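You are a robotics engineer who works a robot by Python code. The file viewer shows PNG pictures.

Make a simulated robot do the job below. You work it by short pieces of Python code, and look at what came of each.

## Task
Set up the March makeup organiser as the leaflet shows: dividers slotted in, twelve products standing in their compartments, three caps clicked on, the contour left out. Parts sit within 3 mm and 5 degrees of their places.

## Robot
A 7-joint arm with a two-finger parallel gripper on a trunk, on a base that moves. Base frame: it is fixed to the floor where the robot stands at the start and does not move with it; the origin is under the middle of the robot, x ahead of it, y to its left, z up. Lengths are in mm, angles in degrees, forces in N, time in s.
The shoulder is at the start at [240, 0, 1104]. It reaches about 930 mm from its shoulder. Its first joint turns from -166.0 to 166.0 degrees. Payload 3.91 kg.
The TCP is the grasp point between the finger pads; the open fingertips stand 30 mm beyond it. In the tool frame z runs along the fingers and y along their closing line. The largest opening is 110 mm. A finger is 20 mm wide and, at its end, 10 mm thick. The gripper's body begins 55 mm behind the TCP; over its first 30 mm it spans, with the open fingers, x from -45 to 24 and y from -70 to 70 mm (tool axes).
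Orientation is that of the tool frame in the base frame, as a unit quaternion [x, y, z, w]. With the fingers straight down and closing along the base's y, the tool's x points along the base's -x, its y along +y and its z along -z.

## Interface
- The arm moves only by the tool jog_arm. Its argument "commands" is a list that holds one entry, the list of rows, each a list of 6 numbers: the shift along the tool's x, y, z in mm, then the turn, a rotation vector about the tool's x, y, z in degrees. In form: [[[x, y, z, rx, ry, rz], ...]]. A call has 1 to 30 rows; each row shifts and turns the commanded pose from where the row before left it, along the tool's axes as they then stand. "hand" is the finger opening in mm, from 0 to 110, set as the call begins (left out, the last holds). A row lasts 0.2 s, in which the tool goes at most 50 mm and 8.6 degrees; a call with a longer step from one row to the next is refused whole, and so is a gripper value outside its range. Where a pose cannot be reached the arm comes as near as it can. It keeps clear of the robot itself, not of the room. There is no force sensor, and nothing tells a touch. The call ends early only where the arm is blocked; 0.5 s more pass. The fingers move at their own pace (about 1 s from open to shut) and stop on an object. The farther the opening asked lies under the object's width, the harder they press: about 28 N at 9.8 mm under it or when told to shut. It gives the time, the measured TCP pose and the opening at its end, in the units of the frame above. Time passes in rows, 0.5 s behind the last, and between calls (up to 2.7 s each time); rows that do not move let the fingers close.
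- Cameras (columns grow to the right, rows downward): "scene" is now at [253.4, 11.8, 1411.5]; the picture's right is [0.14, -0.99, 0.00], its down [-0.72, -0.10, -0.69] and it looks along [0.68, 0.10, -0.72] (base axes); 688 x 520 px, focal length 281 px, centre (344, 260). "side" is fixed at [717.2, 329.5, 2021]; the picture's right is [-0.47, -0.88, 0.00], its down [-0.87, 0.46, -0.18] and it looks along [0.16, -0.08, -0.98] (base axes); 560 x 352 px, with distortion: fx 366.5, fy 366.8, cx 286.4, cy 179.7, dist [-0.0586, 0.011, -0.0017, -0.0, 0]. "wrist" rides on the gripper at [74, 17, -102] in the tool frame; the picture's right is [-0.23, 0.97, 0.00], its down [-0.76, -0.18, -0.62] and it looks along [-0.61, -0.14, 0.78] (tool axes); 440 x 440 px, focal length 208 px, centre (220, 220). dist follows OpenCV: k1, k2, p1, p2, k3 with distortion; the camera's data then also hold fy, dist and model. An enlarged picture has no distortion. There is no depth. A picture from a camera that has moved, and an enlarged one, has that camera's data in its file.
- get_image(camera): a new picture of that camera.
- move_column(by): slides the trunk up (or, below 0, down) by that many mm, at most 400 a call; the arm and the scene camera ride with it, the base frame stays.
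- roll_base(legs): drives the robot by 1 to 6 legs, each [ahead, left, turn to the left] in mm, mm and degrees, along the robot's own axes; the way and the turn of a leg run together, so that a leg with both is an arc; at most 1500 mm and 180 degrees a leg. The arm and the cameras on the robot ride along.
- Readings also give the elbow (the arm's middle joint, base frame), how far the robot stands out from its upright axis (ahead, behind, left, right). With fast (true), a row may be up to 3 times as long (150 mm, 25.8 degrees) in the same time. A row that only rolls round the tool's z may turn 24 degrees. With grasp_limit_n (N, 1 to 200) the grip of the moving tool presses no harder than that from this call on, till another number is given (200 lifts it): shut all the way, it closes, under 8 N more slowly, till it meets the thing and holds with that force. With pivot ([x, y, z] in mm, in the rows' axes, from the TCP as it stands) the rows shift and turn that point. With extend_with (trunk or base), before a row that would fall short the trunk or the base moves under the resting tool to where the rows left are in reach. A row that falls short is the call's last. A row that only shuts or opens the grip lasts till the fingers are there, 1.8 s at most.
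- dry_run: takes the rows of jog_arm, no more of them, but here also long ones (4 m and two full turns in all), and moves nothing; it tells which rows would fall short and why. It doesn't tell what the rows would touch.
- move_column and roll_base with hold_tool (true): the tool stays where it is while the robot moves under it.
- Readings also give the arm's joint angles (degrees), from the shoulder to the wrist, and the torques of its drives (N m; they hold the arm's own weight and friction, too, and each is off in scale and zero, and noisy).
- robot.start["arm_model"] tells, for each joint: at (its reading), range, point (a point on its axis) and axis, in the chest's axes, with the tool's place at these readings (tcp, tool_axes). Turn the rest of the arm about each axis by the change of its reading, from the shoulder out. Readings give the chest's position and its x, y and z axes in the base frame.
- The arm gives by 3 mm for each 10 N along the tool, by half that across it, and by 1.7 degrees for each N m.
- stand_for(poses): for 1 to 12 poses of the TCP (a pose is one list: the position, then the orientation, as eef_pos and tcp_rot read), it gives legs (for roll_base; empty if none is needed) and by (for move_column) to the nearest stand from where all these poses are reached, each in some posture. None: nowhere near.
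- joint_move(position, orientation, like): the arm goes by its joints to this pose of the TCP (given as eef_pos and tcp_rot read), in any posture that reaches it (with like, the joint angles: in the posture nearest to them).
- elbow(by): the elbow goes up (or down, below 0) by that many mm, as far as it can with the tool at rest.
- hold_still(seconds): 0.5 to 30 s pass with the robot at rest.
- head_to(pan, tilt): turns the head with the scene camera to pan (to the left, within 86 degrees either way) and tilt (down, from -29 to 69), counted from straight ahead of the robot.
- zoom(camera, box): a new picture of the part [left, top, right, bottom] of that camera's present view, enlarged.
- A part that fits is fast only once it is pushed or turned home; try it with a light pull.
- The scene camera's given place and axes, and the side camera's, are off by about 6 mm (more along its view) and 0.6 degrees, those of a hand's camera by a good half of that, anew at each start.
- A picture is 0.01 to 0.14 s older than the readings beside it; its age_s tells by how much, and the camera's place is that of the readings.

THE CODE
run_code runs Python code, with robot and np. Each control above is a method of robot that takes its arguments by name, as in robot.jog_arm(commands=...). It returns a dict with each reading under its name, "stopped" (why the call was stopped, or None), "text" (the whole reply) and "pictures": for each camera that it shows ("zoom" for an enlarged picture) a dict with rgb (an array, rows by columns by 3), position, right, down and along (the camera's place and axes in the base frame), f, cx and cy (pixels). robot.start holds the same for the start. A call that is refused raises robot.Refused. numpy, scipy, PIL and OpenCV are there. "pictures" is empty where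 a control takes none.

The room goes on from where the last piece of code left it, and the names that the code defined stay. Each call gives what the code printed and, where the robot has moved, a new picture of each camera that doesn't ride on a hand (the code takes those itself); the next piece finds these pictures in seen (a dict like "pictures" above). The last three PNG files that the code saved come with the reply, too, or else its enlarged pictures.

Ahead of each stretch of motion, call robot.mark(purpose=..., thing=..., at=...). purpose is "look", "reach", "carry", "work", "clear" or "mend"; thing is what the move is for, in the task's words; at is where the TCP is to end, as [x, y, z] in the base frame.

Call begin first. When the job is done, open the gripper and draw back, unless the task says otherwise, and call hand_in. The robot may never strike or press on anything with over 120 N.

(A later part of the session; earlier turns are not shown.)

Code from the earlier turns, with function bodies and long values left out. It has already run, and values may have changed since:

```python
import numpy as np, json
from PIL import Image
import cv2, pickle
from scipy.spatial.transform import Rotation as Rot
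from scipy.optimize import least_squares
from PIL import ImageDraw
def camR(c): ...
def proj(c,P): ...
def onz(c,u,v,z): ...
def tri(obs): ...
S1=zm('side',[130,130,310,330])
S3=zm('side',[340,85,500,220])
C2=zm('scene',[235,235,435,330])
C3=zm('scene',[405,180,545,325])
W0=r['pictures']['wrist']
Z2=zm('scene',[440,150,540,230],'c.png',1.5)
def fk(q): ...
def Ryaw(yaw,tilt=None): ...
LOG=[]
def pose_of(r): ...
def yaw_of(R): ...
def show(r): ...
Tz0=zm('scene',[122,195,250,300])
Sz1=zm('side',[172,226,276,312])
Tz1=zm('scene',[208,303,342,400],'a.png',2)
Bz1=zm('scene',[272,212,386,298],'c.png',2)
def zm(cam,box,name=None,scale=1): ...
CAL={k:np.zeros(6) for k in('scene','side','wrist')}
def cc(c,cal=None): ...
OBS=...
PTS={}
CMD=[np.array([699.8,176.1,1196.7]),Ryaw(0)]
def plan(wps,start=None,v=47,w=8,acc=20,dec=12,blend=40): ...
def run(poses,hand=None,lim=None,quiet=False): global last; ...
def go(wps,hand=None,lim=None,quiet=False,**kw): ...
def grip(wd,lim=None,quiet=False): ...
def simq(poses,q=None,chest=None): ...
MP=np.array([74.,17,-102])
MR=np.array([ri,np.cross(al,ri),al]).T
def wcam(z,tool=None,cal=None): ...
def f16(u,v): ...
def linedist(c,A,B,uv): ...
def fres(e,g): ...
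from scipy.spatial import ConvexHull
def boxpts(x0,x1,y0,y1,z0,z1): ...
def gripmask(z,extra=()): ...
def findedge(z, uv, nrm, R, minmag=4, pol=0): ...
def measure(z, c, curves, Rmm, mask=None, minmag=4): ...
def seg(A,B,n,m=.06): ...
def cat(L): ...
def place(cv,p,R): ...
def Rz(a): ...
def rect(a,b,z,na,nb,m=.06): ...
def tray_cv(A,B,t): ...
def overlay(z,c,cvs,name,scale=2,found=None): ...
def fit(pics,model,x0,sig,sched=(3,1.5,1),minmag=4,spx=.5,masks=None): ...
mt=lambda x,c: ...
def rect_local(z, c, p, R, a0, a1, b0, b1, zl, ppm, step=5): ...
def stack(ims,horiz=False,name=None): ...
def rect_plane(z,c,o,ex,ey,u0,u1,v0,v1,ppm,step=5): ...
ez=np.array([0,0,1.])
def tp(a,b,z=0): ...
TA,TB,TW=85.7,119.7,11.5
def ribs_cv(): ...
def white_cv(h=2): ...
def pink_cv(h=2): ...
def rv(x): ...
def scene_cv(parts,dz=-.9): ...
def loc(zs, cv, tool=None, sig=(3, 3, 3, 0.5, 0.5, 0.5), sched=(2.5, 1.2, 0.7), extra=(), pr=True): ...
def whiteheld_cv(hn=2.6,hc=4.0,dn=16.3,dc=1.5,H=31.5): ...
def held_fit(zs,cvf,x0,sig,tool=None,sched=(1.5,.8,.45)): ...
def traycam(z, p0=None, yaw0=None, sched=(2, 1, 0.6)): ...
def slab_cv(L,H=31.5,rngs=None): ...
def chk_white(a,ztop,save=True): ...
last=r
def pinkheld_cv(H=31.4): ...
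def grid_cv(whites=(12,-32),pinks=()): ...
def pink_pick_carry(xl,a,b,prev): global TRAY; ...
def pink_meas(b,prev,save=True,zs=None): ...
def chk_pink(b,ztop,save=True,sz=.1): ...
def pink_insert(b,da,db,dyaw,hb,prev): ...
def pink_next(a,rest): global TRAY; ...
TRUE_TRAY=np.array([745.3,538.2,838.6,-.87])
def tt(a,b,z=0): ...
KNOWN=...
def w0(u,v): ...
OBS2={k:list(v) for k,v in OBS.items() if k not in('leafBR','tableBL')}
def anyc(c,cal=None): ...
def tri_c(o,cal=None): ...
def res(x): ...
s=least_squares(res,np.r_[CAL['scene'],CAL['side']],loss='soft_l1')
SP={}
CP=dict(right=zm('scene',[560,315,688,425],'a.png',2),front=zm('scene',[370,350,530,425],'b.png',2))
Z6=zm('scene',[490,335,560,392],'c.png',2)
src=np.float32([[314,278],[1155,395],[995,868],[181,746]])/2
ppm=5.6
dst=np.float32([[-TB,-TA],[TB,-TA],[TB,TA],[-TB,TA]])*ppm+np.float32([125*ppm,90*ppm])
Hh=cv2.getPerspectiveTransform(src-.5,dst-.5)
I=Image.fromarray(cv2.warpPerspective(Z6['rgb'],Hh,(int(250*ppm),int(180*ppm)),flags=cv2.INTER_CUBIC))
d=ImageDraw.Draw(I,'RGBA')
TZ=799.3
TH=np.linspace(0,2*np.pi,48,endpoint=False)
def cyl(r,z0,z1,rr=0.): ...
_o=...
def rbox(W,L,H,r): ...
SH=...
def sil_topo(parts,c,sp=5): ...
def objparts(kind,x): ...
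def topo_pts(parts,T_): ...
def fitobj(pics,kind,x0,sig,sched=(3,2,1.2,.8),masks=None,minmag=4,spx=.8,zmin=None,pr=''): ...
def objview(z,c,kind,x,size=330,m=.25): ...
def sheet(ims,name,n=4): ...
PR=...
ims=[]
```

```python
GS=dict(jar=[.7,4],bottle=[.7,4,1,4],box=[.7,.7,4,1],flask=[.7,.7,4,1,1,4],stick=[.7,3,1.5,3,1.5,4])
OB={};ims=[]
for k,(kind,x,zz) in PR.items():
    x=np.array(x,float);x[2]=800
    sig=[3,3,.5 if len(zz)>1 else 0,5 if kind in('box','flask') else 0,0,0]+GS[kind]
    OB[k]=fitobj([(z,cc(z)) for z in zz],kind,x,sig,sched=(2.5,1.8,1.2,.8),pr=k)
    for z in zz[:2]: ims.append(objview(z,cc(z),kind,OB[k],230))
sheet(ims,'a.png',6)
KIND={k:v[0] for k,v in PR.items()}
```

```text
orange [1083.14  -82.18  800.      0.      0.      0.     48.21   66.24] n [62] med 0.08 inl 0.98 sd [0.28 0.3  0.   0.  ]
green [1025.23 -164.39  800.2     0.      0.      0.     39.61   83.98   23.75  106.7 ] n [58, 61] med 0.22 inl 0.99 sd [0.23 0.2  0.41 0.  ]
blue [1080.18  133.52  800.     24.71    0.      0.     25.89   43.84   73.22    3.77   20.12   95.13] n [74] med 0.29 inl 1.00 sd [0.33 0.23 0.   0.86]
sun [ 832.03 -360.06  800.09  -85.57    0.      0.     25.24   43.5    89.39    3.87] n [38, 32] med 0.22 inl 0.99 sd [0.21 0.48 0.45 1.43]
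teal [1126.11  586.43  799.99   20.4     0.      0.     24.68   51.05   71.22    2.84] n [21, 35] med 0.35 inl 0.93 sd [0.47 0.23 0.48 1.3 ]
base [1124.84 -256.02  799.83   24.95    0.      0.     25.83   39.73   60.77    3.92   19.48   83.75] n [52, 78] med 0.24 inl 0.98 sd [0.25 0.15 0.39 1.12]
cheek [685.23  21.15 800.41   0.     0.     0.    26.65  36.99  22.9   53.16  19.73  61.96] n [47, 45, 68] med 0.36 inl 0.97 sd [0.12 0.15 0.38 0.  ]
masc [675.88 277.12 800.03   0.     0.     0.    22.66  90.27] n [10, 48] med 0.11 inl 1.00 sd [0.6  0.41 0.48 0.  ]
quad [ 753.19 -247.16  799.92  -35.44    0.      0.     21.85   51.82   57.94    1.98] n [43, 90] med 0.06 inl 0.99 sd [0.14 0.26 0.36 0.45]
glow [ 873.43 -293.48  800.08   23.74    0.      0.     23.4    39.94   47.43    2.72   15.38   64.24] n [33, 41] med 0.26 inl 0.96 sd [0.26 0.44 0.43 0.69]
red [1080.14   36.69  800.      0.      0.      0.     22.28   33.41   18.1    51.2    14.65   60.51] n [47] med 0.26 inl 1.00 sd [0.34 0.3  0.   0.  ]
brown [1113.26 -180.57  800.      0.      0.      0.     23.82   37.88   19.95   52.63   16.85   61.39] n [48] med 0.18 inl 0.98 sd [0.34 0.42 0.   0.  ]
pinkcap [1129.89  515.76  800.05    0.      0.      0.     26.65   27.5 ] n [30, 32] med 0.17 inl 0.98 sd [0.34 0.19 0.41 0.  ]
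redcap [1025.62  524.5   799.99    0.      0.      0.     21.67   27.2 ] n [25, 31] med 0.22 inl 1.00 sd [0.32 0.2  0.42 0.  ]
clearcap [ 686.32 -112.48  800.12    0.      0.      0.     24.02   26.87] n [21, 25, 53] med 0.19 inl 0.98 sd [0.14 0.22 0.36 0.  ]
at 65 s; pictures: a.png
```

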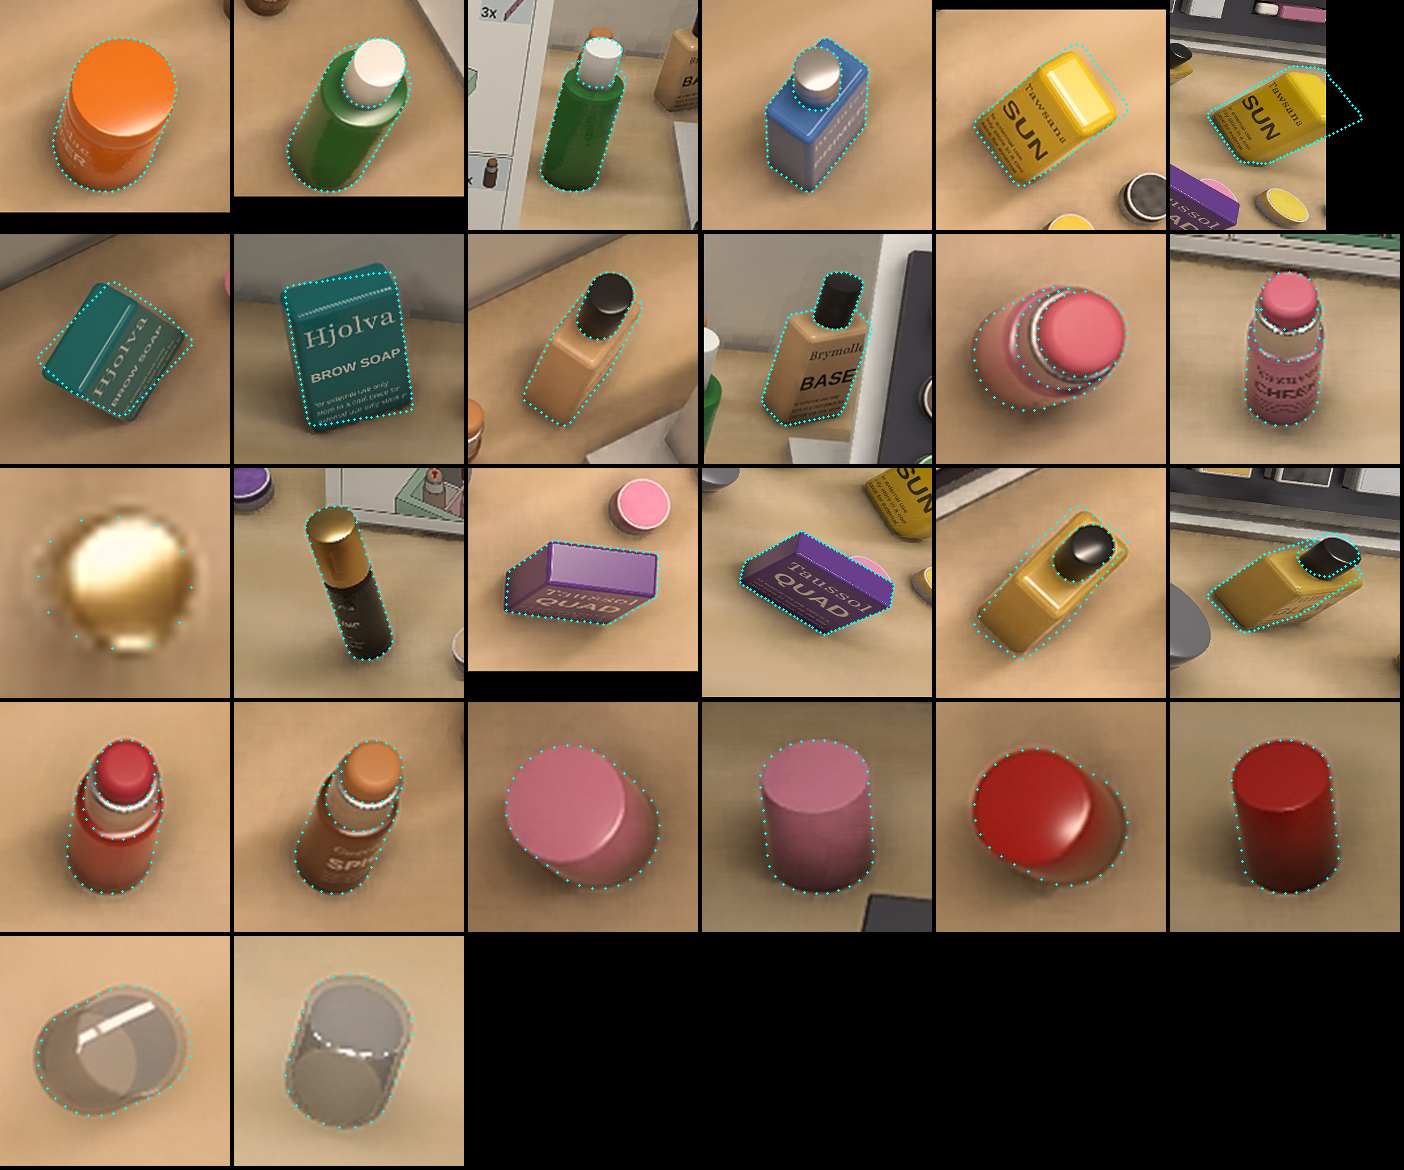

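```python
ims=[]
for k,x in dict(sun=[832,-359.5,800,-85,0,0,25,44,84,4],teal=[1127.5,587,800,29,0,0,24.5,52,73,3],glow=[873,-294.5,800,21,0,0,23.6,40,47,3,16,64],masc=[676,276.5,800,0,0,0,22.7,90]).items():
    zz=PR[k][2] if k!='masc' else [SP['masc'],C2];kind=KIND[k]
    OB[k]=fitobj([(z,cc(z)) for z in zz],kind,x,[3,3,.3,5 if kind!='jar' else 0,0,0]+GS[kind],sched=(2,1.5,1.2,.8),pr=k)
    for z in zz[:2]: ims.append(objview(z,cc(z),kind,OB[k],300))
sheet(ims,'a.png',4)
def swivel(q):
    P,R,pts,ax=fk(np.array(q));S=pts[1];E=pts[3];W=pts[5];u=(W-S)/np.linalg.norm(W-S)
    up=ez-u*(u@ez);up/=np.linalg.norm(up);rt=np.cross(u,up);e=E-S;return np.degrees(np.arctan2(e@up,e@rt))
print(swivel(robot.start['joint angles']))
for p,R,r in LOG[::2]: print(r['time'],p,r['joint angles'],'sw %.1f'%swivel(r['joint angles']),r['elbow'],fk(np.array(r['joint angles']))[2][3]+r['chest position'])
```

```text
sun [ 832.14 -360.4   800.    -87.14    0.      0.     25.18   43.4    80.42    3.99] n [43, 39] med 0.25 inl 1.00 sd [0.2  0.35 0.28 1.05]
teal [1124.41  587.4   800.06   33.46    0.      0.     23.97   51.72   75.17    3.75] n [60, 64] med 0.19 inl 0.99 sd [0.22 0.14 0.28 0.59]
glow [ 873.47 -296.67  799.97   15.83    0.      0.     23.6    40.12   43.96    3.5    15.54   61.1 ] n [36, 80] med 0.29 inl 0.95 sd [0.24 0.4  0.28 0.63]
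masc [675.46 276.85 800.04   0.     0.     0.    22.31  91.03] n [27, 45] med 0.18 inl 1.00 sd [0.21 0.18 0.29 0.  ]
-6.289925098627835
8.0 [ 852.8  533.6 1010. ] [29.2, 104.0, -91.7, 110.0, -77.3, 83.8, -9.3] sw 12.5 [756.0, 186.0, 1244.1] [ 756.05  187.73 1245.36]
10.5 [855.52 535.96 850.1 ] [25.6, 92.6, -107.6, 107.6, -92.9, 72.5, -6.8] sw 12.7 [771.5, 201.9, 1166.0] [ 772.92  202.32 1164.96]
13.0 [756.7  538.18 889.9 ] [27.6, 97.4, -104.8, 125.8, -92.6, 73.8, 8.8] sw 13.5 [770.9, 189.9, 1196.6] [ 766.83  191.79 1196.71]
15.6 [757.34 537.67 847.9 ] [26.6, 93.8, -109.2, 124.1, -97.8, 72.1, 9.3] sw 12.7 [769.6, 195.1, 1170.7] [ 771.52  194.5  1171.87]
17.1 [757.34 537.67 854.2 ] [26.9, 94.2, -108.8, 124.3, -97.2, 72.2, 8.9] sw 12.8 [768.8, 194.5, 1172.8] [ 771.16  192.96 1174.21]
18.8 [757.34 538.27 849.9 ] [26.7, 93.9, -109.2, 124.1, -97.6, 72.0, 9.0] sw 12.8 [771.2, 192.8, 1172.3] [ 771.77  193.93 1172.19]
21.3 [883.28 536.44 848.  ] [24.4, 92.4, -107.5, 102.1, -91.3, 72.5, -11.9] sw 13.1 [773.8, 209.4, 1164.3] [ 776.29  206.67 1164.86]
24.3 [713.8  538.59 887.2 ] [26.7, 97.5, -105.3, 132.0, -94.5, 73.7, 15.5] sw 13.3 [768.9, 199.7, 1196.2] [ 769.16  195.58 1195.45]
26.7 [712.91 538.95 848.27] [25.2, 94.6, -110.3, 130.4, -99.8, 71.7, 17.0] sw 13.1 [773.6, 200.1, 1174.7] [ 773.49  202.73 1174.46]
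27.8 [712.91 538.95 849.77] [25.1, 94.4, -110.6, 130.2, -100.0, 71.6, 16.9] sw 13.1 [771.6, 201.4, 1173.5] [ 774.14  203.44 1172.73]
32.0 [910.12 546.14 849.3 ] [18.3, 100.0, -115.5, 95.5, -81.4, 64.1, -16.0] sw 25.0 [781.0, 244.1, 1205.6] [ 784.02  244.19 1206.74]
33.3 [908.75 545.15 848.5 ] [18.3, 100.0, -115.6, 95.7, -81.6, 64.0, -16.0] sw 25.0 [785.4, 245.0, 1209.1] [ 784.02  244.17 1206.69]
37.9 [735.84 605.53 878.3 ] [13.5, 102.1, -109.7, 120.6, -89.2, 67.1, -74.1] sw 20.6 [789.8, 273.9, 1225.4] [ 787.37  275.65 1223.02]
39.9 [736.13 605.31 849.56] [12.4, 99.7, -112.9, 119.5, -92.7, 65.4, -73.3] sw 20.5 [790.7, 280.1, 1206.1] [ 790.53  280.95 1206.41]
44.5 [936.31 545.25 849.1 ] [17.3, 98.9, -115.1, 90.1, -79.9, 65.2, -20.7] sw 24.4 [785.6, 251.5, 1198.1] [ 785.61  251.86 1197.6 ]
45.8 [935.88 545.27 850.23] [17.4, 99.2, -115.0, 90.2, -79.9, 65.3, -20.6] sw 24.5 [787.3, 250.8, 1202.1] [ 785.16  251.44 1199.53]
50.4 [735.86 560.53 877.  ] [20.7, 103.7, -110.3, 126.0, -90.3, 65.6, -76.0] sw 21.8 [776.3, 231.3, 1230.4] [ 776.9   232.8  1231.36]
52.4 [735.61 560.7  848.89] [19.6, 101.4, -113.6, 124.9, -93.9, 64.1, -75.2] sw 21.7 [779.6, 237.0, 1215.2] [ 780.74  236.85 1215.3 ]
57.0 [963.31 544.92 849.1 ] [15.8, 97.5, -114.4, 84.1, -79.3, 66.9, -24.9] sw 23.5 [787.3, 259.5, 1192.0] [ 789.03  259.12 1190.73]
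58.2 [964.35 544.15 849.37] [15.8, 97.5, -114.4, 83.8, -79.2, 67.0, -24.9] sw 23.5 [788.2, 259.1, 1192.7] [ 788.93  259.12 1190.73]
63.1 [735.17 500.29 877.  ] [31.2, 104.9, -110.9, 132.3, -92.5, 64.4, -80.0] sw 22.6 [753.2, 175.3, 1237.1] [ 751.43  172.1  1236.49]
at 65 s; pictures: a.png
```

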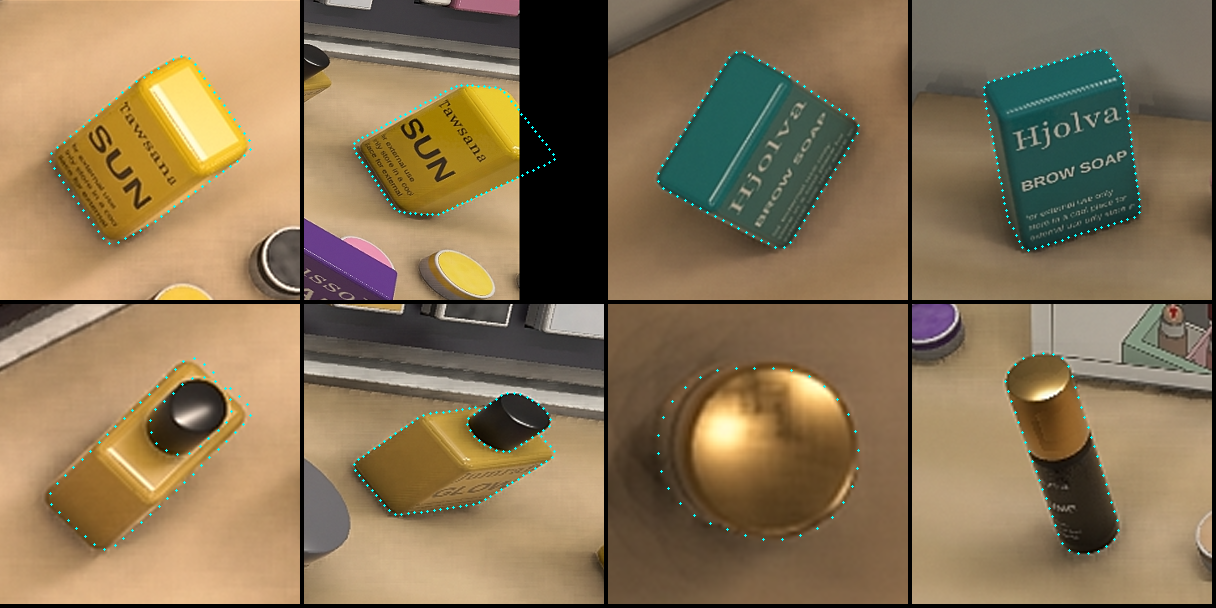

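```python
def ik_sw(p,R,chest,sw,qs):
    def r(q):
        P,Rc,pts,_=fk(q);return np.r_[P-(np.array(p)-chest),200*Rot.from_matrix(R@Rc.T).as_rotvec(),(swivel(q)-sw)*.5]
    s=least_squares(r,qs,max_nfev=40);return s.x,np.linalg.norm(s.fun[:6])
def grid(o,a,b,sp=8):
    o,a,b=map(lambda v:np.array(v,float),(o,a,b));u=np.linspace(0,1,max(2,int(np.linalg.norm(a)/sp)+1));v=np.linspace(0,1,max(2,int(np.linalg.norm(b)/sp)+1))
    return (o+u[:,None,None]*a+v[None,:,None]*b).reshape(-1,3)
ENV=dict(
 leaflet=np.vstack([grid([741,-96,803],[149,-1.4,262],[7,419,0]),grid([893,-97.4,1063],[7,0,-4],[8,419,0],4),grid([870,-60,1000],[40,0,-200],[6,340,0])]),
 lid=np.vstack([grid([968,457.5,805],[-40,0,170],[-3,-235,0]),grid([928,457.5,975],[14,0,4],[-3,-235,0],4)]),
 sample=np.vstack([grid([922,-244,803],[155.3,0,184],[-3,-255,0],5),grid([1077.3,-244,987],[5,0,-4],[-3,-255,0],3),grid([930,-256,830],[100,0,119],[-3,-230,0]),grid([1040,-256,930],[30,0,-125],[-3,-230,0])]),
 wall=grid([1197,-500,800],[0,0,500],[12,1200,0],12))
def hand_boxes(w):
    h=w/2;B=[(-24,24,-62,62,-105,-55),(-46,-24,-25,25,-110,-62),(60,112,-6,46,-142,-88),(30,80,4,26,-142,-112),(-10,10,-h-16,h+16,-70,-45)]
    for s in(1,-1): B+=[(-10,10,min(s*h,s*(h+10.7)),max(s*h,s*(h+10.7)),3,30),(-10,10,min(s*h,s*(h+16)),max(s*h,s*(h+16)),-55,3)]
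    return np.array(B,float)
def d_hand(P,p,R,w):
    L=(P-p)@R;B=hand_boxes(w);lo=B[:,0::2];hi=B[:,1::2]
    d=np.maximum(lo[None]-L[:,None],L[:,None]-hi[None]);o=np.linalg.norm(np.maximum(d,0),axis=2)+np.minimum(d.max(2),0)
    rad=np.hypot(L[:,0],L[:,1])-45;dz=np.maximum(-205-L[:,2],L[:,2]+100);cy=np.hypot(np.maximum(rad,0),np.maximum(dz,0))+np.minimum(np.maximum(rad,dz),0)
    return np.minimum(o.min(1),cy)
def d_seg(P,A,B):
    t=np.clip((P-A)@(B-A)/max((B-A)@(B-A),1e-9),0,1);return np.linalg.norm(P-A-t[:,None]*(B-A),axis=1)
def d_arm(P,pts):
    S,E,W=pts[1],pts[3],pts[5]
    return np.min([d_seg(P,S,E)-55,d_seg(P,E,E)-78,d_seg(P,E,E+.45*(W-E))-55,d_seg(P,E,W)-48,d_seg(P,W,W)-66],axis=0)
def clear(p,R,w,pts=None,env=None):
    o={}
    for k,P in (env or ENV).items():
        o[k]=(round(float(d_hand(P,np.array(p,float),R,w).min())),)+((round(float(d_arm(P,pts).min())),) if pts is not None else ())
    return o
qn=np.array(last['joint angles'])
tests=dict(orange=([1083,-82,875],-90,66),green=([1025,-164,895],-90,58),blue=([1080,133.5,883],24.7,60),sun=([832,-360,888],-87,60),red=([1080,36.7,865],0,32),brown=([1113,-180.6,869],0,34),base=([1125,-256,893],24,34),
  t_or=(tt(44,-74,44),-91,56),t_sun=(tt(44,88,57),-91,52),t_quad=(tt(-54,-74,35),-1,58),over=([900,-82,1180],-90,50))
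for bx,by in((250,100),(250,20)):
  chest=np.array([bx+139,by+2,1163.])
  for k,(p,y,w) in tests.items():
    for sw in(25,45,60):
        q,e=ik_sw(p,Ryaw(y),chest,sw,qn+[0,0,0,-30,0,0,-y-1]);pts=fk(q)[2]+chest;c=clear(p,Ryaw(y),w,pts)
        print(bx,by,k,sw,q.round(),'e%.0f'%e,'elb',pts[3].round(),{a:b for a,b in c.items() if min(b)<60})
```

```text
250 100 orange 25 [  49.   98. -115.   71.  -74.   69.  -73.] e0 elb [ 747. -149. 1197.] {'leaflet': (134, 28), 'wall': (56, 52)}
250 100 orange 45 [  43.  107. -133.   71.  -55.   59.  -79.] e0 elb [ 764. -117. 1248.] {'leaflet': (134, 54), 'wall': (56, 52)}
250 100 orange 60 [  36.  113. -147.   71.  -39.   53.  -86.] e0 elb [ 779.  -82. 1276.] {'wall': (56, 52)}
250 100 green 25 [  62.  101. -113.   79.  -74.   70.  -79.] e0 elb [ 684. -198. 1216.] {'sample': (34, 82)}
250 100 green 45 [  55.  111. -131.   79.  -56.   58.  -85.] e0 elb [ 707. -165. 1273.] {'sample': (34, 82)}
250 100 green 60 [  47.  118. -146.   79.  -40.   51.  -92.] e0 elb [ 729. -129. 1304.] {'sample': (34, 82)}
250 100 blue 25 [  33.  100. -114.   80.  -75.   69. -163.] e0 elb [ 805.  -67. 1211.] {'leaflet': (64, 43), 'wall': (71, 57)}
250 100 blue 45 [  26.  111. -131.   80.  -57.   57. -169.] e0 elb [ 810.  -26. 1269.] {'wall': (71, 57)}
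250 100 blue 60 [  18.  117. -146.   80.  -41.   50. -177.] e0 elb [ 812.   17. 1301.] {'wall': (71, 57)}
250 100 sun 25 [  92.  101. -113.   85.  -76.   68. -105.] e0 elb [ 510. -255. 1219.] {}
250 100 sun 45 [  84.  113. -131.   85.  -58.   56. -111.] e0 elb [ 549. -235. 1280.] {}
250 100 sun 60 [  76.  119. -145.   85.  -42.   48. -119.] e0 elb [ 587. -212. 1314.] {}
250 100 red 25 [  42.   98. -115.   79.  -76.   67. -148.] e0 elb [ 778. -113. 1200.] {'leaflet': (83, 25), 'wall': (76, 56)}
250 100 red 45 [  35.  109. -132.   79.  -58.   56. -154.] e0 elb [ 791.  -74. 1257.] {'leaflet': (83, 57), 'wall': (76, 56)}
250 100 red 60 [  27.  115. -147.   79.  -41.   49. -161.] e0 elb [ 800.  -33. 1288.] {'wall': (76, 56)}
250 100 brown 25 [  45.   93. -116.   46.  -70.   74. -183.] e0 elb [ 766. -130. 1164.] {'leaflet': (118, 28), 'sample': (11, 47), 'wall': (41, 22)}
250 100 brown 45 [  41.   99. -135.   46.  -50.   67. -187.] e0 elb [ 779. -113. 1194.] {'leaflet': (118, 39), 'sample': (11, 47), 'wall': (41, 22)}
250 100 brown 60 [  36.  102. -149.   46.  -34.   63. -192.] e0 elb [ 790.  -93. 1211.] {'leaflet': (118, 45), 'sample': (11, 47), 'wall': (41, 22)}
250 100 base 25 [  35.   86. -106.   11.  -75.   82. -228.] e6 elb [ 803.  -75. 1131.] {'leaflet': (194, 7), 'sample': (2, 52), 'wall': (22, 17)}
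250 100 base 45 [  34.   88. -122.   11.  -59.   81. -228.] e6 elb [ 803.  -75. 1131.] {'leaflet': (194, 7), 'sample': (2, 52), 'wall': (22, 17)}
250 100 base 60 [  33.   89. -136.   11.  -45.   80. -229.] e6 elb [ 803.  -75. 1131.] {'leaflet': (194, 7), 'sample': (2, 52), 'wall': (22, 17)}
250 100 t_or 25 [  -1.  104. -113.  109.  -83.   64.   16.] e0 elb [ 841.  139. 1239.] {}
250 100 t_or 45 [  -9.  118. -127.  109.  -68.   49.   11.] e0 elb [ 807.  183. 1316.] {}
250 100 t_or 60 [ -20.  127. -142.  109.  -53.   38.    3.] e0 elb [ 768.  225. 1359.] {}
250 100 t_sun 25 [ -25.  100. -114.   77.  -74.   70.    8.] e0 elb [ 798.  282. 1214.] {}
250 100 t_sun 45 [ -32.  111. -131.   77.  -55.   59.    2.] e0 elb [ 767.  307. 1270.] {}
250 100 t_sun 60 [ -40.  117. -146.   77.  -39.   52.   -6.] e0 elb [ 734.  330. 1301.] {}
250 100 t_quad 25 [  -7.  105. -113.  120.  -88.   63.  -56.] e0 elb [ 834.  176. 1242.] {}
250 100 t_quad 45 [ -16.  120. -127.  120.  -76.   46.  -59.] e0 elb [ 791.  219. 1324.] {}
250 100 t_quad 60 [ -27.  129. -141.  120.  -62.   34.  -67.] e0 elb [ 742.  257. 1370.] {}
250 100 over 25 [ 84. 125. -82. 103. -54.  89. -69.] e0 elb [ 554. -186. 1373.] {}
250 100 over 45 [ 85. 140. -94. 103. -41.  77. -79.] e0 elb [ 545. -125. 1439.] {}
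250 100 over 60 [  81.  152. -107.  103.  -28.   70.  -90.] e0 elb [ 550.  -68. 1476.] {}
250 20 orange 25 [  45.   99. -115.   77.  -75.   69.  -63.] e0 elb [ 767. -206. 1203.] {'leaflet': (134, 45), 'wall': (56, 52)}
250 20 orange 45 [  38.  109. -132.   77.  -56.   57.  -69.] e0 elb [ 781. -169. 1258.] {'wall': (56, 52)}
250 20 orange 60 [  30.  115. -147.   77.  -40.   50.  -76.] e0 elb [ 792. -130. 1289.] {'wall': (56, 52)}
250 20 green 25 [  59.  102. -113.   87.  -76.   68.  -67.] e0 elb [ 701. -265. 1225.] {'sample': (34, 82)}
250 20 green 45 [  51.  114. -130.   87.  -58.   56.  -73.] e0 elb [ 722. -225. 1288.] {'sample': (34, 82)}
250 20 green 60 [  43.  121. -145.   87.  -42.   48.  -81.] e0 elb [ 741. -183. 1323.] {'sample': (34, 82)}
250 20 blue 25 [  24.  100. -114.   77.  -74.   69. -157.] e0 elb [ 828.  -96. 1208.] {'leaflet': (64, 47), 'wall': (71, 57)}
250 20 blue 45 [  17.  110. -132.   77.  -56.   58. -162.] e0 elb [ 827.  -56. 1264.] {'wall': (71, 57)}
250 20 blue 60 [  10.  116. -146.   77.  -40.   51. -170.] e0 elb [ 824.  -15. 1295.] {'wall': (71, 57)}
250 20 sun 25 [  94.  103. -113.  100.  -79.   66.  -92.] e0 elb [ 500. -333. 1234.] {}
250 20 sun 45 [  85.  117. -128.  100.  -64.   52.  -97.] e0 elb [ 544. -306. 1305.] {}
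250 20 sun 60 [  76.  125. -143.  100.  -48.   42. -106.] e0 elb [ 586. -275. 1345.] {}
250 20 red 25 [  34.   98. -115.   80.  -76.   67. -140.] e0 elb [ 802. -154. 1201.] {'leaflet': (83, 31), 'wall': (76, 56)}
250 20 red 45 [  27.  109. -132.   80.  -58.   56. -145.] e0 elb [ 810. -114. 1258.] {'wall': (76, 56)}
250 20 red 60 [  19.  115. -147.   80.  -42.   48. -153.] e0 elb [ 814.  -72. 1290.] {'wall': (76, 56)}
250 20 brown 25 [  44.   95. -116.   59.  -72.   71. -170.] e0 elb [ 768. -208. 1180.] {'sample': (11, 47), 'wall': (41, 22)}
250 20 brown 45 [  39.  103. -134.   59.  -52.   63. -175.] e0 elb [ 782. -182. 1221.] {'sample': (11, 47), 'wall': (41, 22)}
250 20 brown 60 [  33.  108. -149.   59.  -36.   57. -181.] e0 elb [ 795. -154. 1244.] {'sample': (11, 47), 'wall': (41, 22)}
250 20 base 25 [  43.   94. -115.   42.  -68.   76. -208.] e0 elb [ 775. -199. 1171.] {'sample': (2, 55), 'wall': (22, 9)}
250 20 base 45 [  39.  100. -134.   42.  -49.   70. -212.] e0 elb [ 785. -182. 1199.] {'sample': (2, 55), 'wall': (22, 9)}
250 20 base 60 [  34.  103. -149.   42.  -33.   67. -216.] e0 elb [ 795. -164. 1214.] {'sample': (2, 55), 'wall': (22, 9)}
250 20 t_or 25 [ -13.  102. -113.   95.  -79.   66.   14.] e0 elb [ 828.  132. 1226.] {}
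250 20 t_or 45 [ -21.  115. -129.   95.  -62.   52.    8.] e0 elb [ 793.  167. 1294.] {}
250 20 t_or 60 [ -30.  122. -144.   95.  -46.   43.   -1.] e0 elb [ 755.  199. 1332.] {}
250 20 t_sun 25 [ -40.   96. -115.   52.  -70.   74.   -1.] e0 elb [ 745.  277. 1185.] {}
250 20 t_sun 45 [ -45.  103. -134.   52.  -50.   67.   -6.] e0 elb [ 724.  291. 1221.] {}
250 20 t_sun 60 [ -50.  107. -149.   52.  -34.   62.  -11.] e0 elb [ 701.  304. 1241.] {}
250 20 t_quad 25 [ -18.  103. -114.  105.  -83.   64.  -60.] e0 elb [ 816.  162. 1231.] {}
250 20 t_quad 45 [ -27.  117. -129.  105.  -68.   49.  -65.] e0 elb [ 773.  195. 1305.] {}
250 20 t_quad 60 [ -37.  125. -143.  105.  -52.   39.  -74.] e0 elb [ 726.  224. 1346.] {}
250 20 over 25 [ 78. 125. -79. 108. -53.  88. -57.] e0 elb [ 583. -255. 1376.] {}
250 20 over 45 [ 80. 141. -89. 108. -40.  76. -68.] e0 elb [ 561. -194. 1444.] {}
250 20 over 60 [ 79. 153. -99. 108. -28.  69. -79.] e0 elb [ 556. -135. 1482.] {}
at 65 s; pictures: none, as the robot has not moved
```

```python
b=SP['back'];c=cc(b)
print('table back edge',onz(c,0,381/2,800),onz(c,790/2,0,800))
print('table front edge',onz(cc(S3),410/2,700/2,800),onz(cc(S3),1119/2,347/2,800))
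A=zm('side',[40,215,160,290],'a.png',2);B=zm('scene',[165,280,275,363],'b.png',2);Cc=zm('side',[370,10,480,125],'c.png',2.4)
```

```text
table back edge [1184.59  -41.25  800.  ] [1179.75 -324.8   800.  ]
table front edge [619.21 -15.8  800.  ] [ 597.95 -560.14  800.  ]
at 65 s; pictures: a.png, b.png, c.png
```

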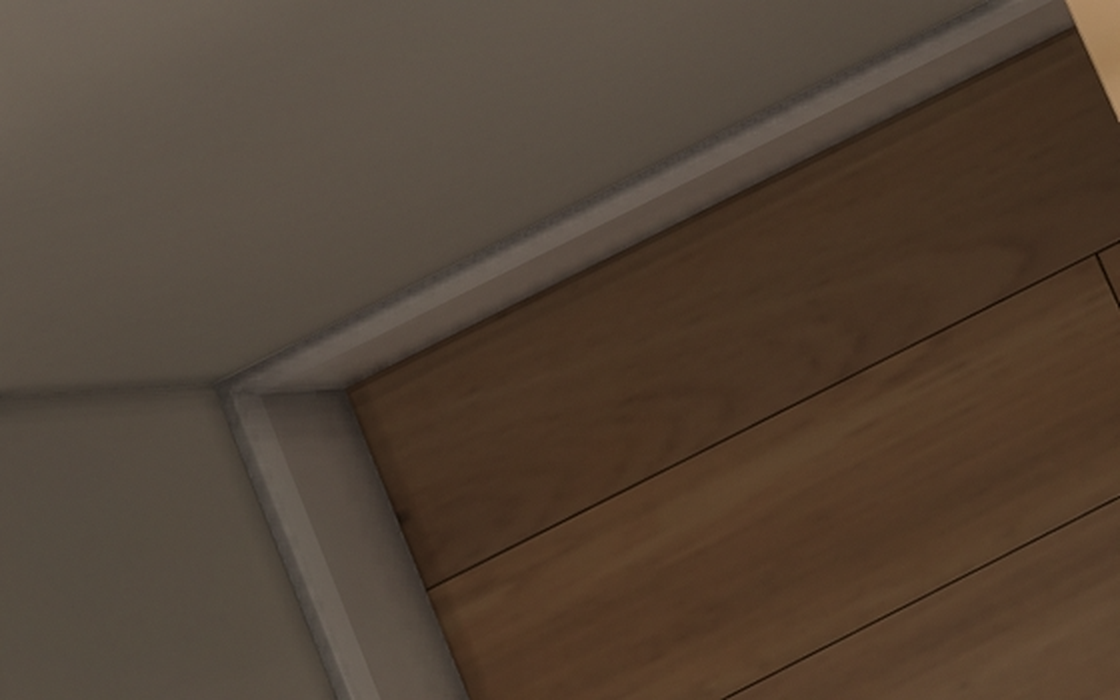

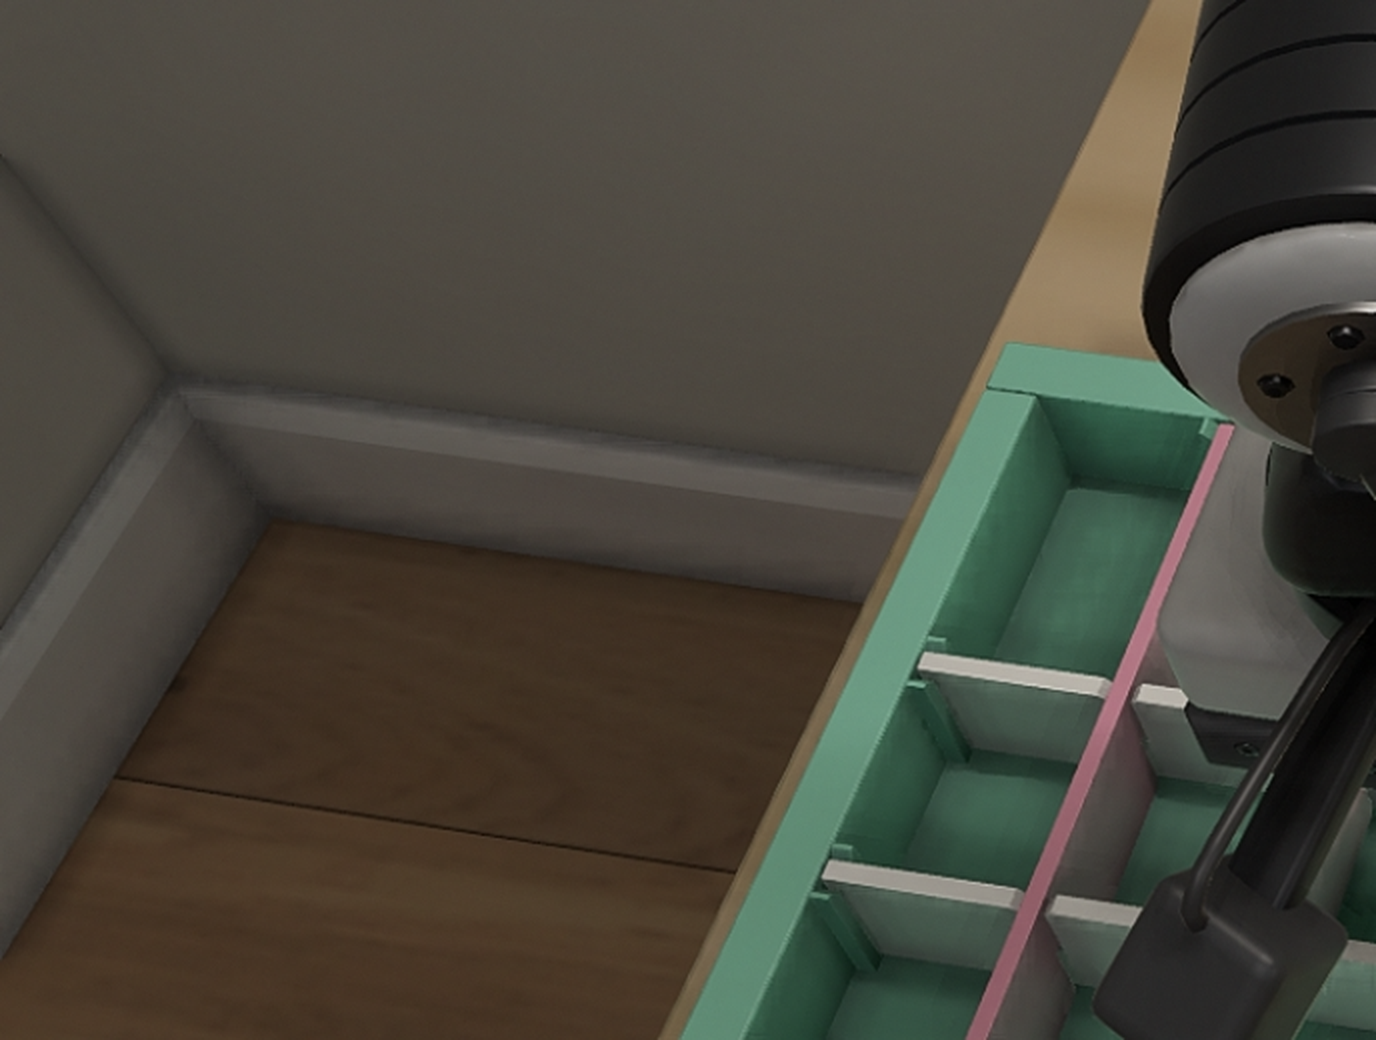

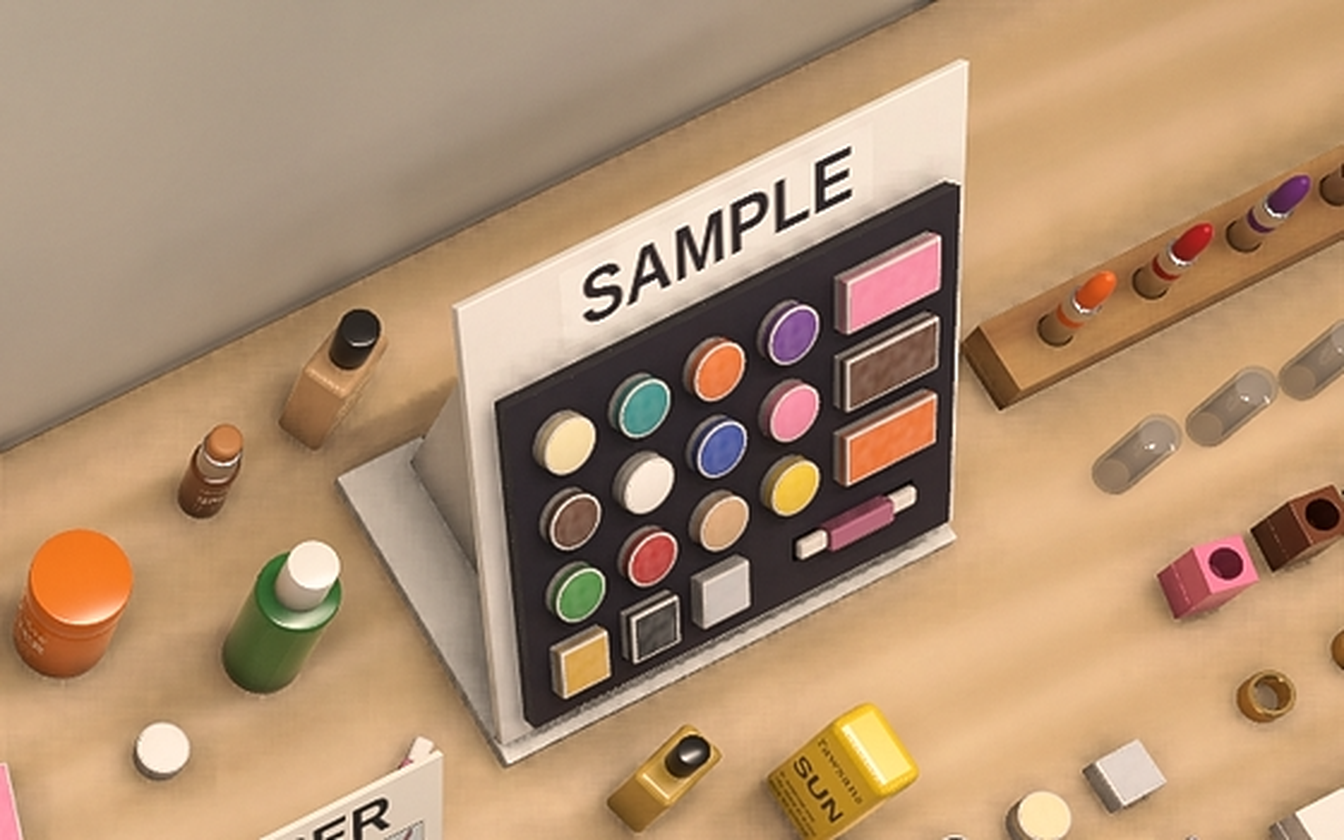

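```python
print('floor corner',tri_c([(A,351,389,2),(B,273,518,2)]),'on z0',onz(cc(A),351/2,389/2,0),onz(cc(A),1073/2,27/2,0),onz(cc(B),273/2,518/2,0),onz(cc(B),860/2,602/2,0))
print('skirt top back corner',tri_c([(A,218,384,2),(B,166,374,2)]))
print('skirt top front corner',tri_c([(A,255,394,2),(B,190,413,2)]))
print('sample top',onz(cc(Cc),454/2.4,306/2.4,987),onz(cc(Cc),965/2.4,59/2.4,987),onz(cc(Cc),459/2.4,311/2.4,990))
print('back edge',onz(cc(Cc),0,452/2.4,800),onz(cc(Cc),935/2.4,0,800))
print('front edge',onz(cc(C2),0,618/1.8,800),onz(cc(C2),1237/1.8,787/1.8,800))
```

```text
floor corner (array([1194.65, 1388.48,    3.73]), [0.23, 0.23]) on z0 [1195.42 1390.65    0.  ] [1189.07  908.93    0.  ] [1196.63 1390.93    0.  ] [1192.32 1095.93    0.  ]
skirt top back corner (array([1210.64, 1406.82,   98.9 ]), [0.77, 0.77])
skirt top front corner (array([1199.02, 1395.8 ,   86.1 ]), [0.49, 0.49])
sample top [1077.12 -242.85  987.  ] [1072.36 -502.37  987.  ] [1073.05 -241.88  990.  ]
back edge [1181.9  -102.79  800.  ] [1172.9  -657.93  800.  ]
front edge [627.37 350.51 800.  ] [ 618.95 -154.67  800.  ]
at 65 s; pictures: none, as the robot has not moved
```

```python
ENV['wall']=grid([1189.2-.0152*520,-520,800],[0,0,520],[.0152*1300,1300,0],10)
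ENV['sample']=np.vstack([grid([922,-242,803],[154,0,184],[-4,-260,0],4),grid([1076,-242,988],[5,0,-4],[-4,-260,0],2),grid([930,-256,830],[100,0,119],[-4,-230,0]),grid([1040,-256,930],[50,0,-125],[-4,-230,0])])
def surf(k,x=None):
    x=OB[k] if x is None else x;out=[]
    for p in objparts(KIND[k],x):
        lo,hi=p[:,2].min(),p[:,2].max();v=p[ConvexHull(p[:,:2]).vertices][:,:2];v=np.vstack([v,(v+np.roll(v,1,0))/2,(3*v+np.roll(v,1,0))/4,(v+3*np.roll(v,1,0))/4])
        keep=[0]
        for i in range(1,len(v)):
            if np.min(np.linalg.norm(v[keep]-v[i],axis=1))>2.5: keep.append(i)
        v=v[keep]
        for z in np.linspace(lo,hi,int((hi-lo)/5)+2): out.append(np.c_[v,np.full(len(v),z)])
        out.append(np.c_[(v+v.mean(0))/2,np.full(len(v),hi)])
    return np.vstack(out)
for k in OB: ENV[k]=surf(k)
ENV['cream']=np.vstack([cyl(12,z,z+5)[::4]+[793.6,-134,0] for z in range(800,865,10)]);ENV['grey']=np.vstack([cyl(27,z,z+5)[::2]+[840,-207,0] for z in range(800,835,10)])
ENV['tray']=np.vstack([seg(tt(a,-TB),tt(a,TB),60,0)[0] for a in(TA,74.2,14,10,-30,-34,-74.2,-TA)]+[seg(tt(-TA,b),tt(TA,b),45,0)[0] for b in(TB,108.2,68,64,24,20,-36,-40,-108.2,-TB)])
def d_hand(P,p,R,w):
    L=(P-p)@R;B=hand_boxes(w);lo=B[:,0::2];hi=B[:,1::2]
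    d=np.maximum(lo[None]-L[:,None],L[:,None]-hi[None]);o=np.linalg.norm(np.maximum(d,0),axis=2)+np.minimum(d.max(2),0)
    rad=np.hypot(L[:,0],L[:,1])-40;dz=np.maximum(-205-L[:,2],L[:,2]+100);cy=np.hypot(np.maximum(rad,0),np.maximum(dz,0))+np.minimum(np.maximum(rad,dz),0)
    return np.minimum(o.min(1),cy)
def d_arm(P,pts,axs):
    S,E,W=pts[1],pts[3],pts[5];u=(W-E)/np.linalg.norm(W-E);a=axs[5];h=(P-W)@a;rad=np.linalg.norm(P-W-h[:,None]*a,axis=1)-40;h=np.abs(h)-48
    cy=np.hypot(np.maximum(rad,0),np.maximum(h,0))+np.minimum(np.maximum(rad,h),0)
    return np.min([d_seg(P,S,E)-55,d_seg(P,E,E)-75,d_seg(P,E,E+.45*(W-E))-55,d_seg(P,E,W-50*u)-48,cy],axis=0)
def clear(p,R,w,q=None,chest=None,skip=(),held=None):
    o={};p=np.array(p,float)
    if q is not None: _,_,pts,axs=fk(q);pts=pts+chest
    for k,P in ENV.items():
        if k in skip: continue
        near=P[np.linalg.norm(P-p,axis=1)<300]
        if len(near):
            o['hand-'+k]=float(d_hand(near,p,R,w).min())
            if held is not None:
                H=held@R.T+p;n2=near[(np.linalg.norm(near-H.mean(0),axis=1)<130)]
                if len(n2): o['held-'+k]=float(cKDTree(H).query(n2)[0].min())
        if q is not None and k in('leaflet','wall','sample','lid'): o['arm-'+k]=float(d_arm(P,pts,axs).min())
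    return o
from scipy.spatial import cKDTree
def fmt(o,th=40): return {k:round(v) for k,v in sorted(o.items(),key=lambda t:t[1]) if v<th}
for name,pos,zt,w,chest in(('base',OB['base'][:2],868,32,np.array([389,-58,1163.])),('brown',OB['brown'][:2],840,32,np.array([389,30,1163.]))):
    print(name)
    for y in ((-20,-10,-5,0,5,10,25) if name=='base' else (-110,-90,-70,-50,-30,-15,0,15)):
        for t in(0,):
            R=Ryaw(y)@rv([0,t,0]);p=np.r_[pos,zt]-R[:,2]*30;q,e=ik_sw(p,R,chest,25,qn+[0,0,0,-30,0,0,-y-1-70])
            print(y,t,'q7 %.0f q4 %.0f'%(q[6],q[3]),fmt(clear(p,R,w,q,chest,skip=(name,'orange','green')+(('base',) if name=='brown' else ()))))
```

```text
base
-20 0 q7 -151 q4 56 {'hand-sample': 1, 'hand-wall': 9, 'arm-wall': 13}
-10 0 q7 -161 q4 56 {'hand-sample': 7, 'hand-wall': 11, 'arm-wall': 13}
-5 0 q7 -166 q4 56 {'hand-sample': 7, 'hand-wall': 13, 'arm-wall': 13}
0 0 q7 -171 q4 56 {'hand-sample': 8, 'arm-wall': 13, 'hand-wall': 14}
5 0 q7 -176 q4 56 {'hand-sample': 7, 'hand-wall': 12, 'arm-wall': 13}
10 0 q7 -181 q4 56 {'hand-sample': 7, 'hand-wall': 11, 'arm-wall': 13}
25 0 q7 -196 q4 56 {'hand-sample': 2, 'hand-wall': 8, 'arm-wall': 13}
brown
-110 0 q7 -61 q4 58 {'hand-wall': -4, 'hand-sample': 23, 'arm-wall': 26}
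-90 0 q7 -81 q4 58 {'hand-wall': 11, 'hand-sample': 18, 'arm-wall': 26}
-70 0 q7 -101 q4 58 {'hand-wall': 7, 'hand-sample': 18, 'arm-wall': 26}
-50 0 q7 -121 q4 58 {'hand-sample': 10, 'hand-wall': 11, 'arm-wall': 26}
-30 0 q7 -141 q4 58 {'hand-sample': 12, 'hand-wall': 21, 'arm-wall': 26}
-15 0 q7 -156 q4 58 {'hand-sample': 10, 'hand-wall': 23, 'arm-wall': 26}
0 0 q7 -171 q4 58 {'hand-sample': 12, 'arm-wall': 26, 'hand-wall': 27}
15 0 q7 -186 q4 58 {'hand-wall': 22, 'hand-sample': 25, 'arm-wall': 26}
at 65 s; pictures: none, as the robot has not moved
```

```python
def check(wps,w,skip=(),held=None,sw=None,chest=None,start=None,th=30,q=None,step=1,**kw):
    poses=plan(wps,start=start,**kw);q=np.array(last['joint angles'] if q is None else q,float);sw=swivel(q) if sw is None else sw
    chest=np.array(last['chest position'] if chest is None else chest);worst={};qs=[];em=0
    for p,R in poses[::step]+[poses[-1]]:
        q,e=ik_sw(p,R,chest,sw,q);qs.append(q);em=max(em,e)
        for k,v in clear(p,R,w,q,chest,skip,held).items(): worst[k]=min(worst.get(k,1e9),v)
    qs=np.array(qs);print(len(poses),'rows; sw %.0f ikerr %.1f'%(sw,em),'qmin',qs.min(0).round(),'qmax',qs.max(0).round(),fmt(worst,th));return worst
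def resync(r):
    global last
    last=r;p,R=pose_of(r);w=robot.get_image(camera='wrist')['pictures']['wrist'];Rw=camR(w)@MR.T;pw=w['position']-Rw@MP
    CMD[0]=p*.7+pw*.3;CMD[1]=Rot.from_matrix([R,Rw]).mean().as_matrix();show(r);print('   resync',CMD[0],yaw_of(CMD[1]),'cam-eef',pw-p)
robot.mark(purpose='clear',thing='cross divider',at=[735,500,900])
run([(CMD[0]+[0,0,2.5],CMD[1].copy())],quiet=True);grip(16,quiet=True)
wp=[(CMD[0]+[0,0,60],-1,30),([790,470,1130],-45)]
check(wp,16,skip=('tray',))
robot.mark(purpose='reach',thing='orange jar',at=[1083,-82,875])
go(wp)
E2=zm('side',[172,226,276,312],'a.png',2.4);E1=zm('scene',[208,303,342,400],'b.png',2)
```

```text
11 rows; sw 23 ikerr 0.0 qmin [  30.  103. -113.  120.  -95.   64.  -82.] qmax [ 46. 121. -77. 133. -57.  85. -60.] {}
t 68.5 p [ 792.7  468.8 1130.7] yaw -44.56 tilt [0.26 0.02] w 16.3 stopped None
   q [43.4, 110.6, -72.5, 119.4, -63.5, 93.9, -55.2] elbow [700.2, 122.3, 1293.9] base [195.6, 324.6, 0.2] chest [334.7, 326.4, 1158.0] tq [-0.71, 13.35, 7.06, -4.09, 0.08, -0.01, -0.05]
   meas-cmd [ 2.7 -1.2  0.7] [0.26 0.02 0.44]
at 69 s; pictures: scene, side, a.png, b.png
```

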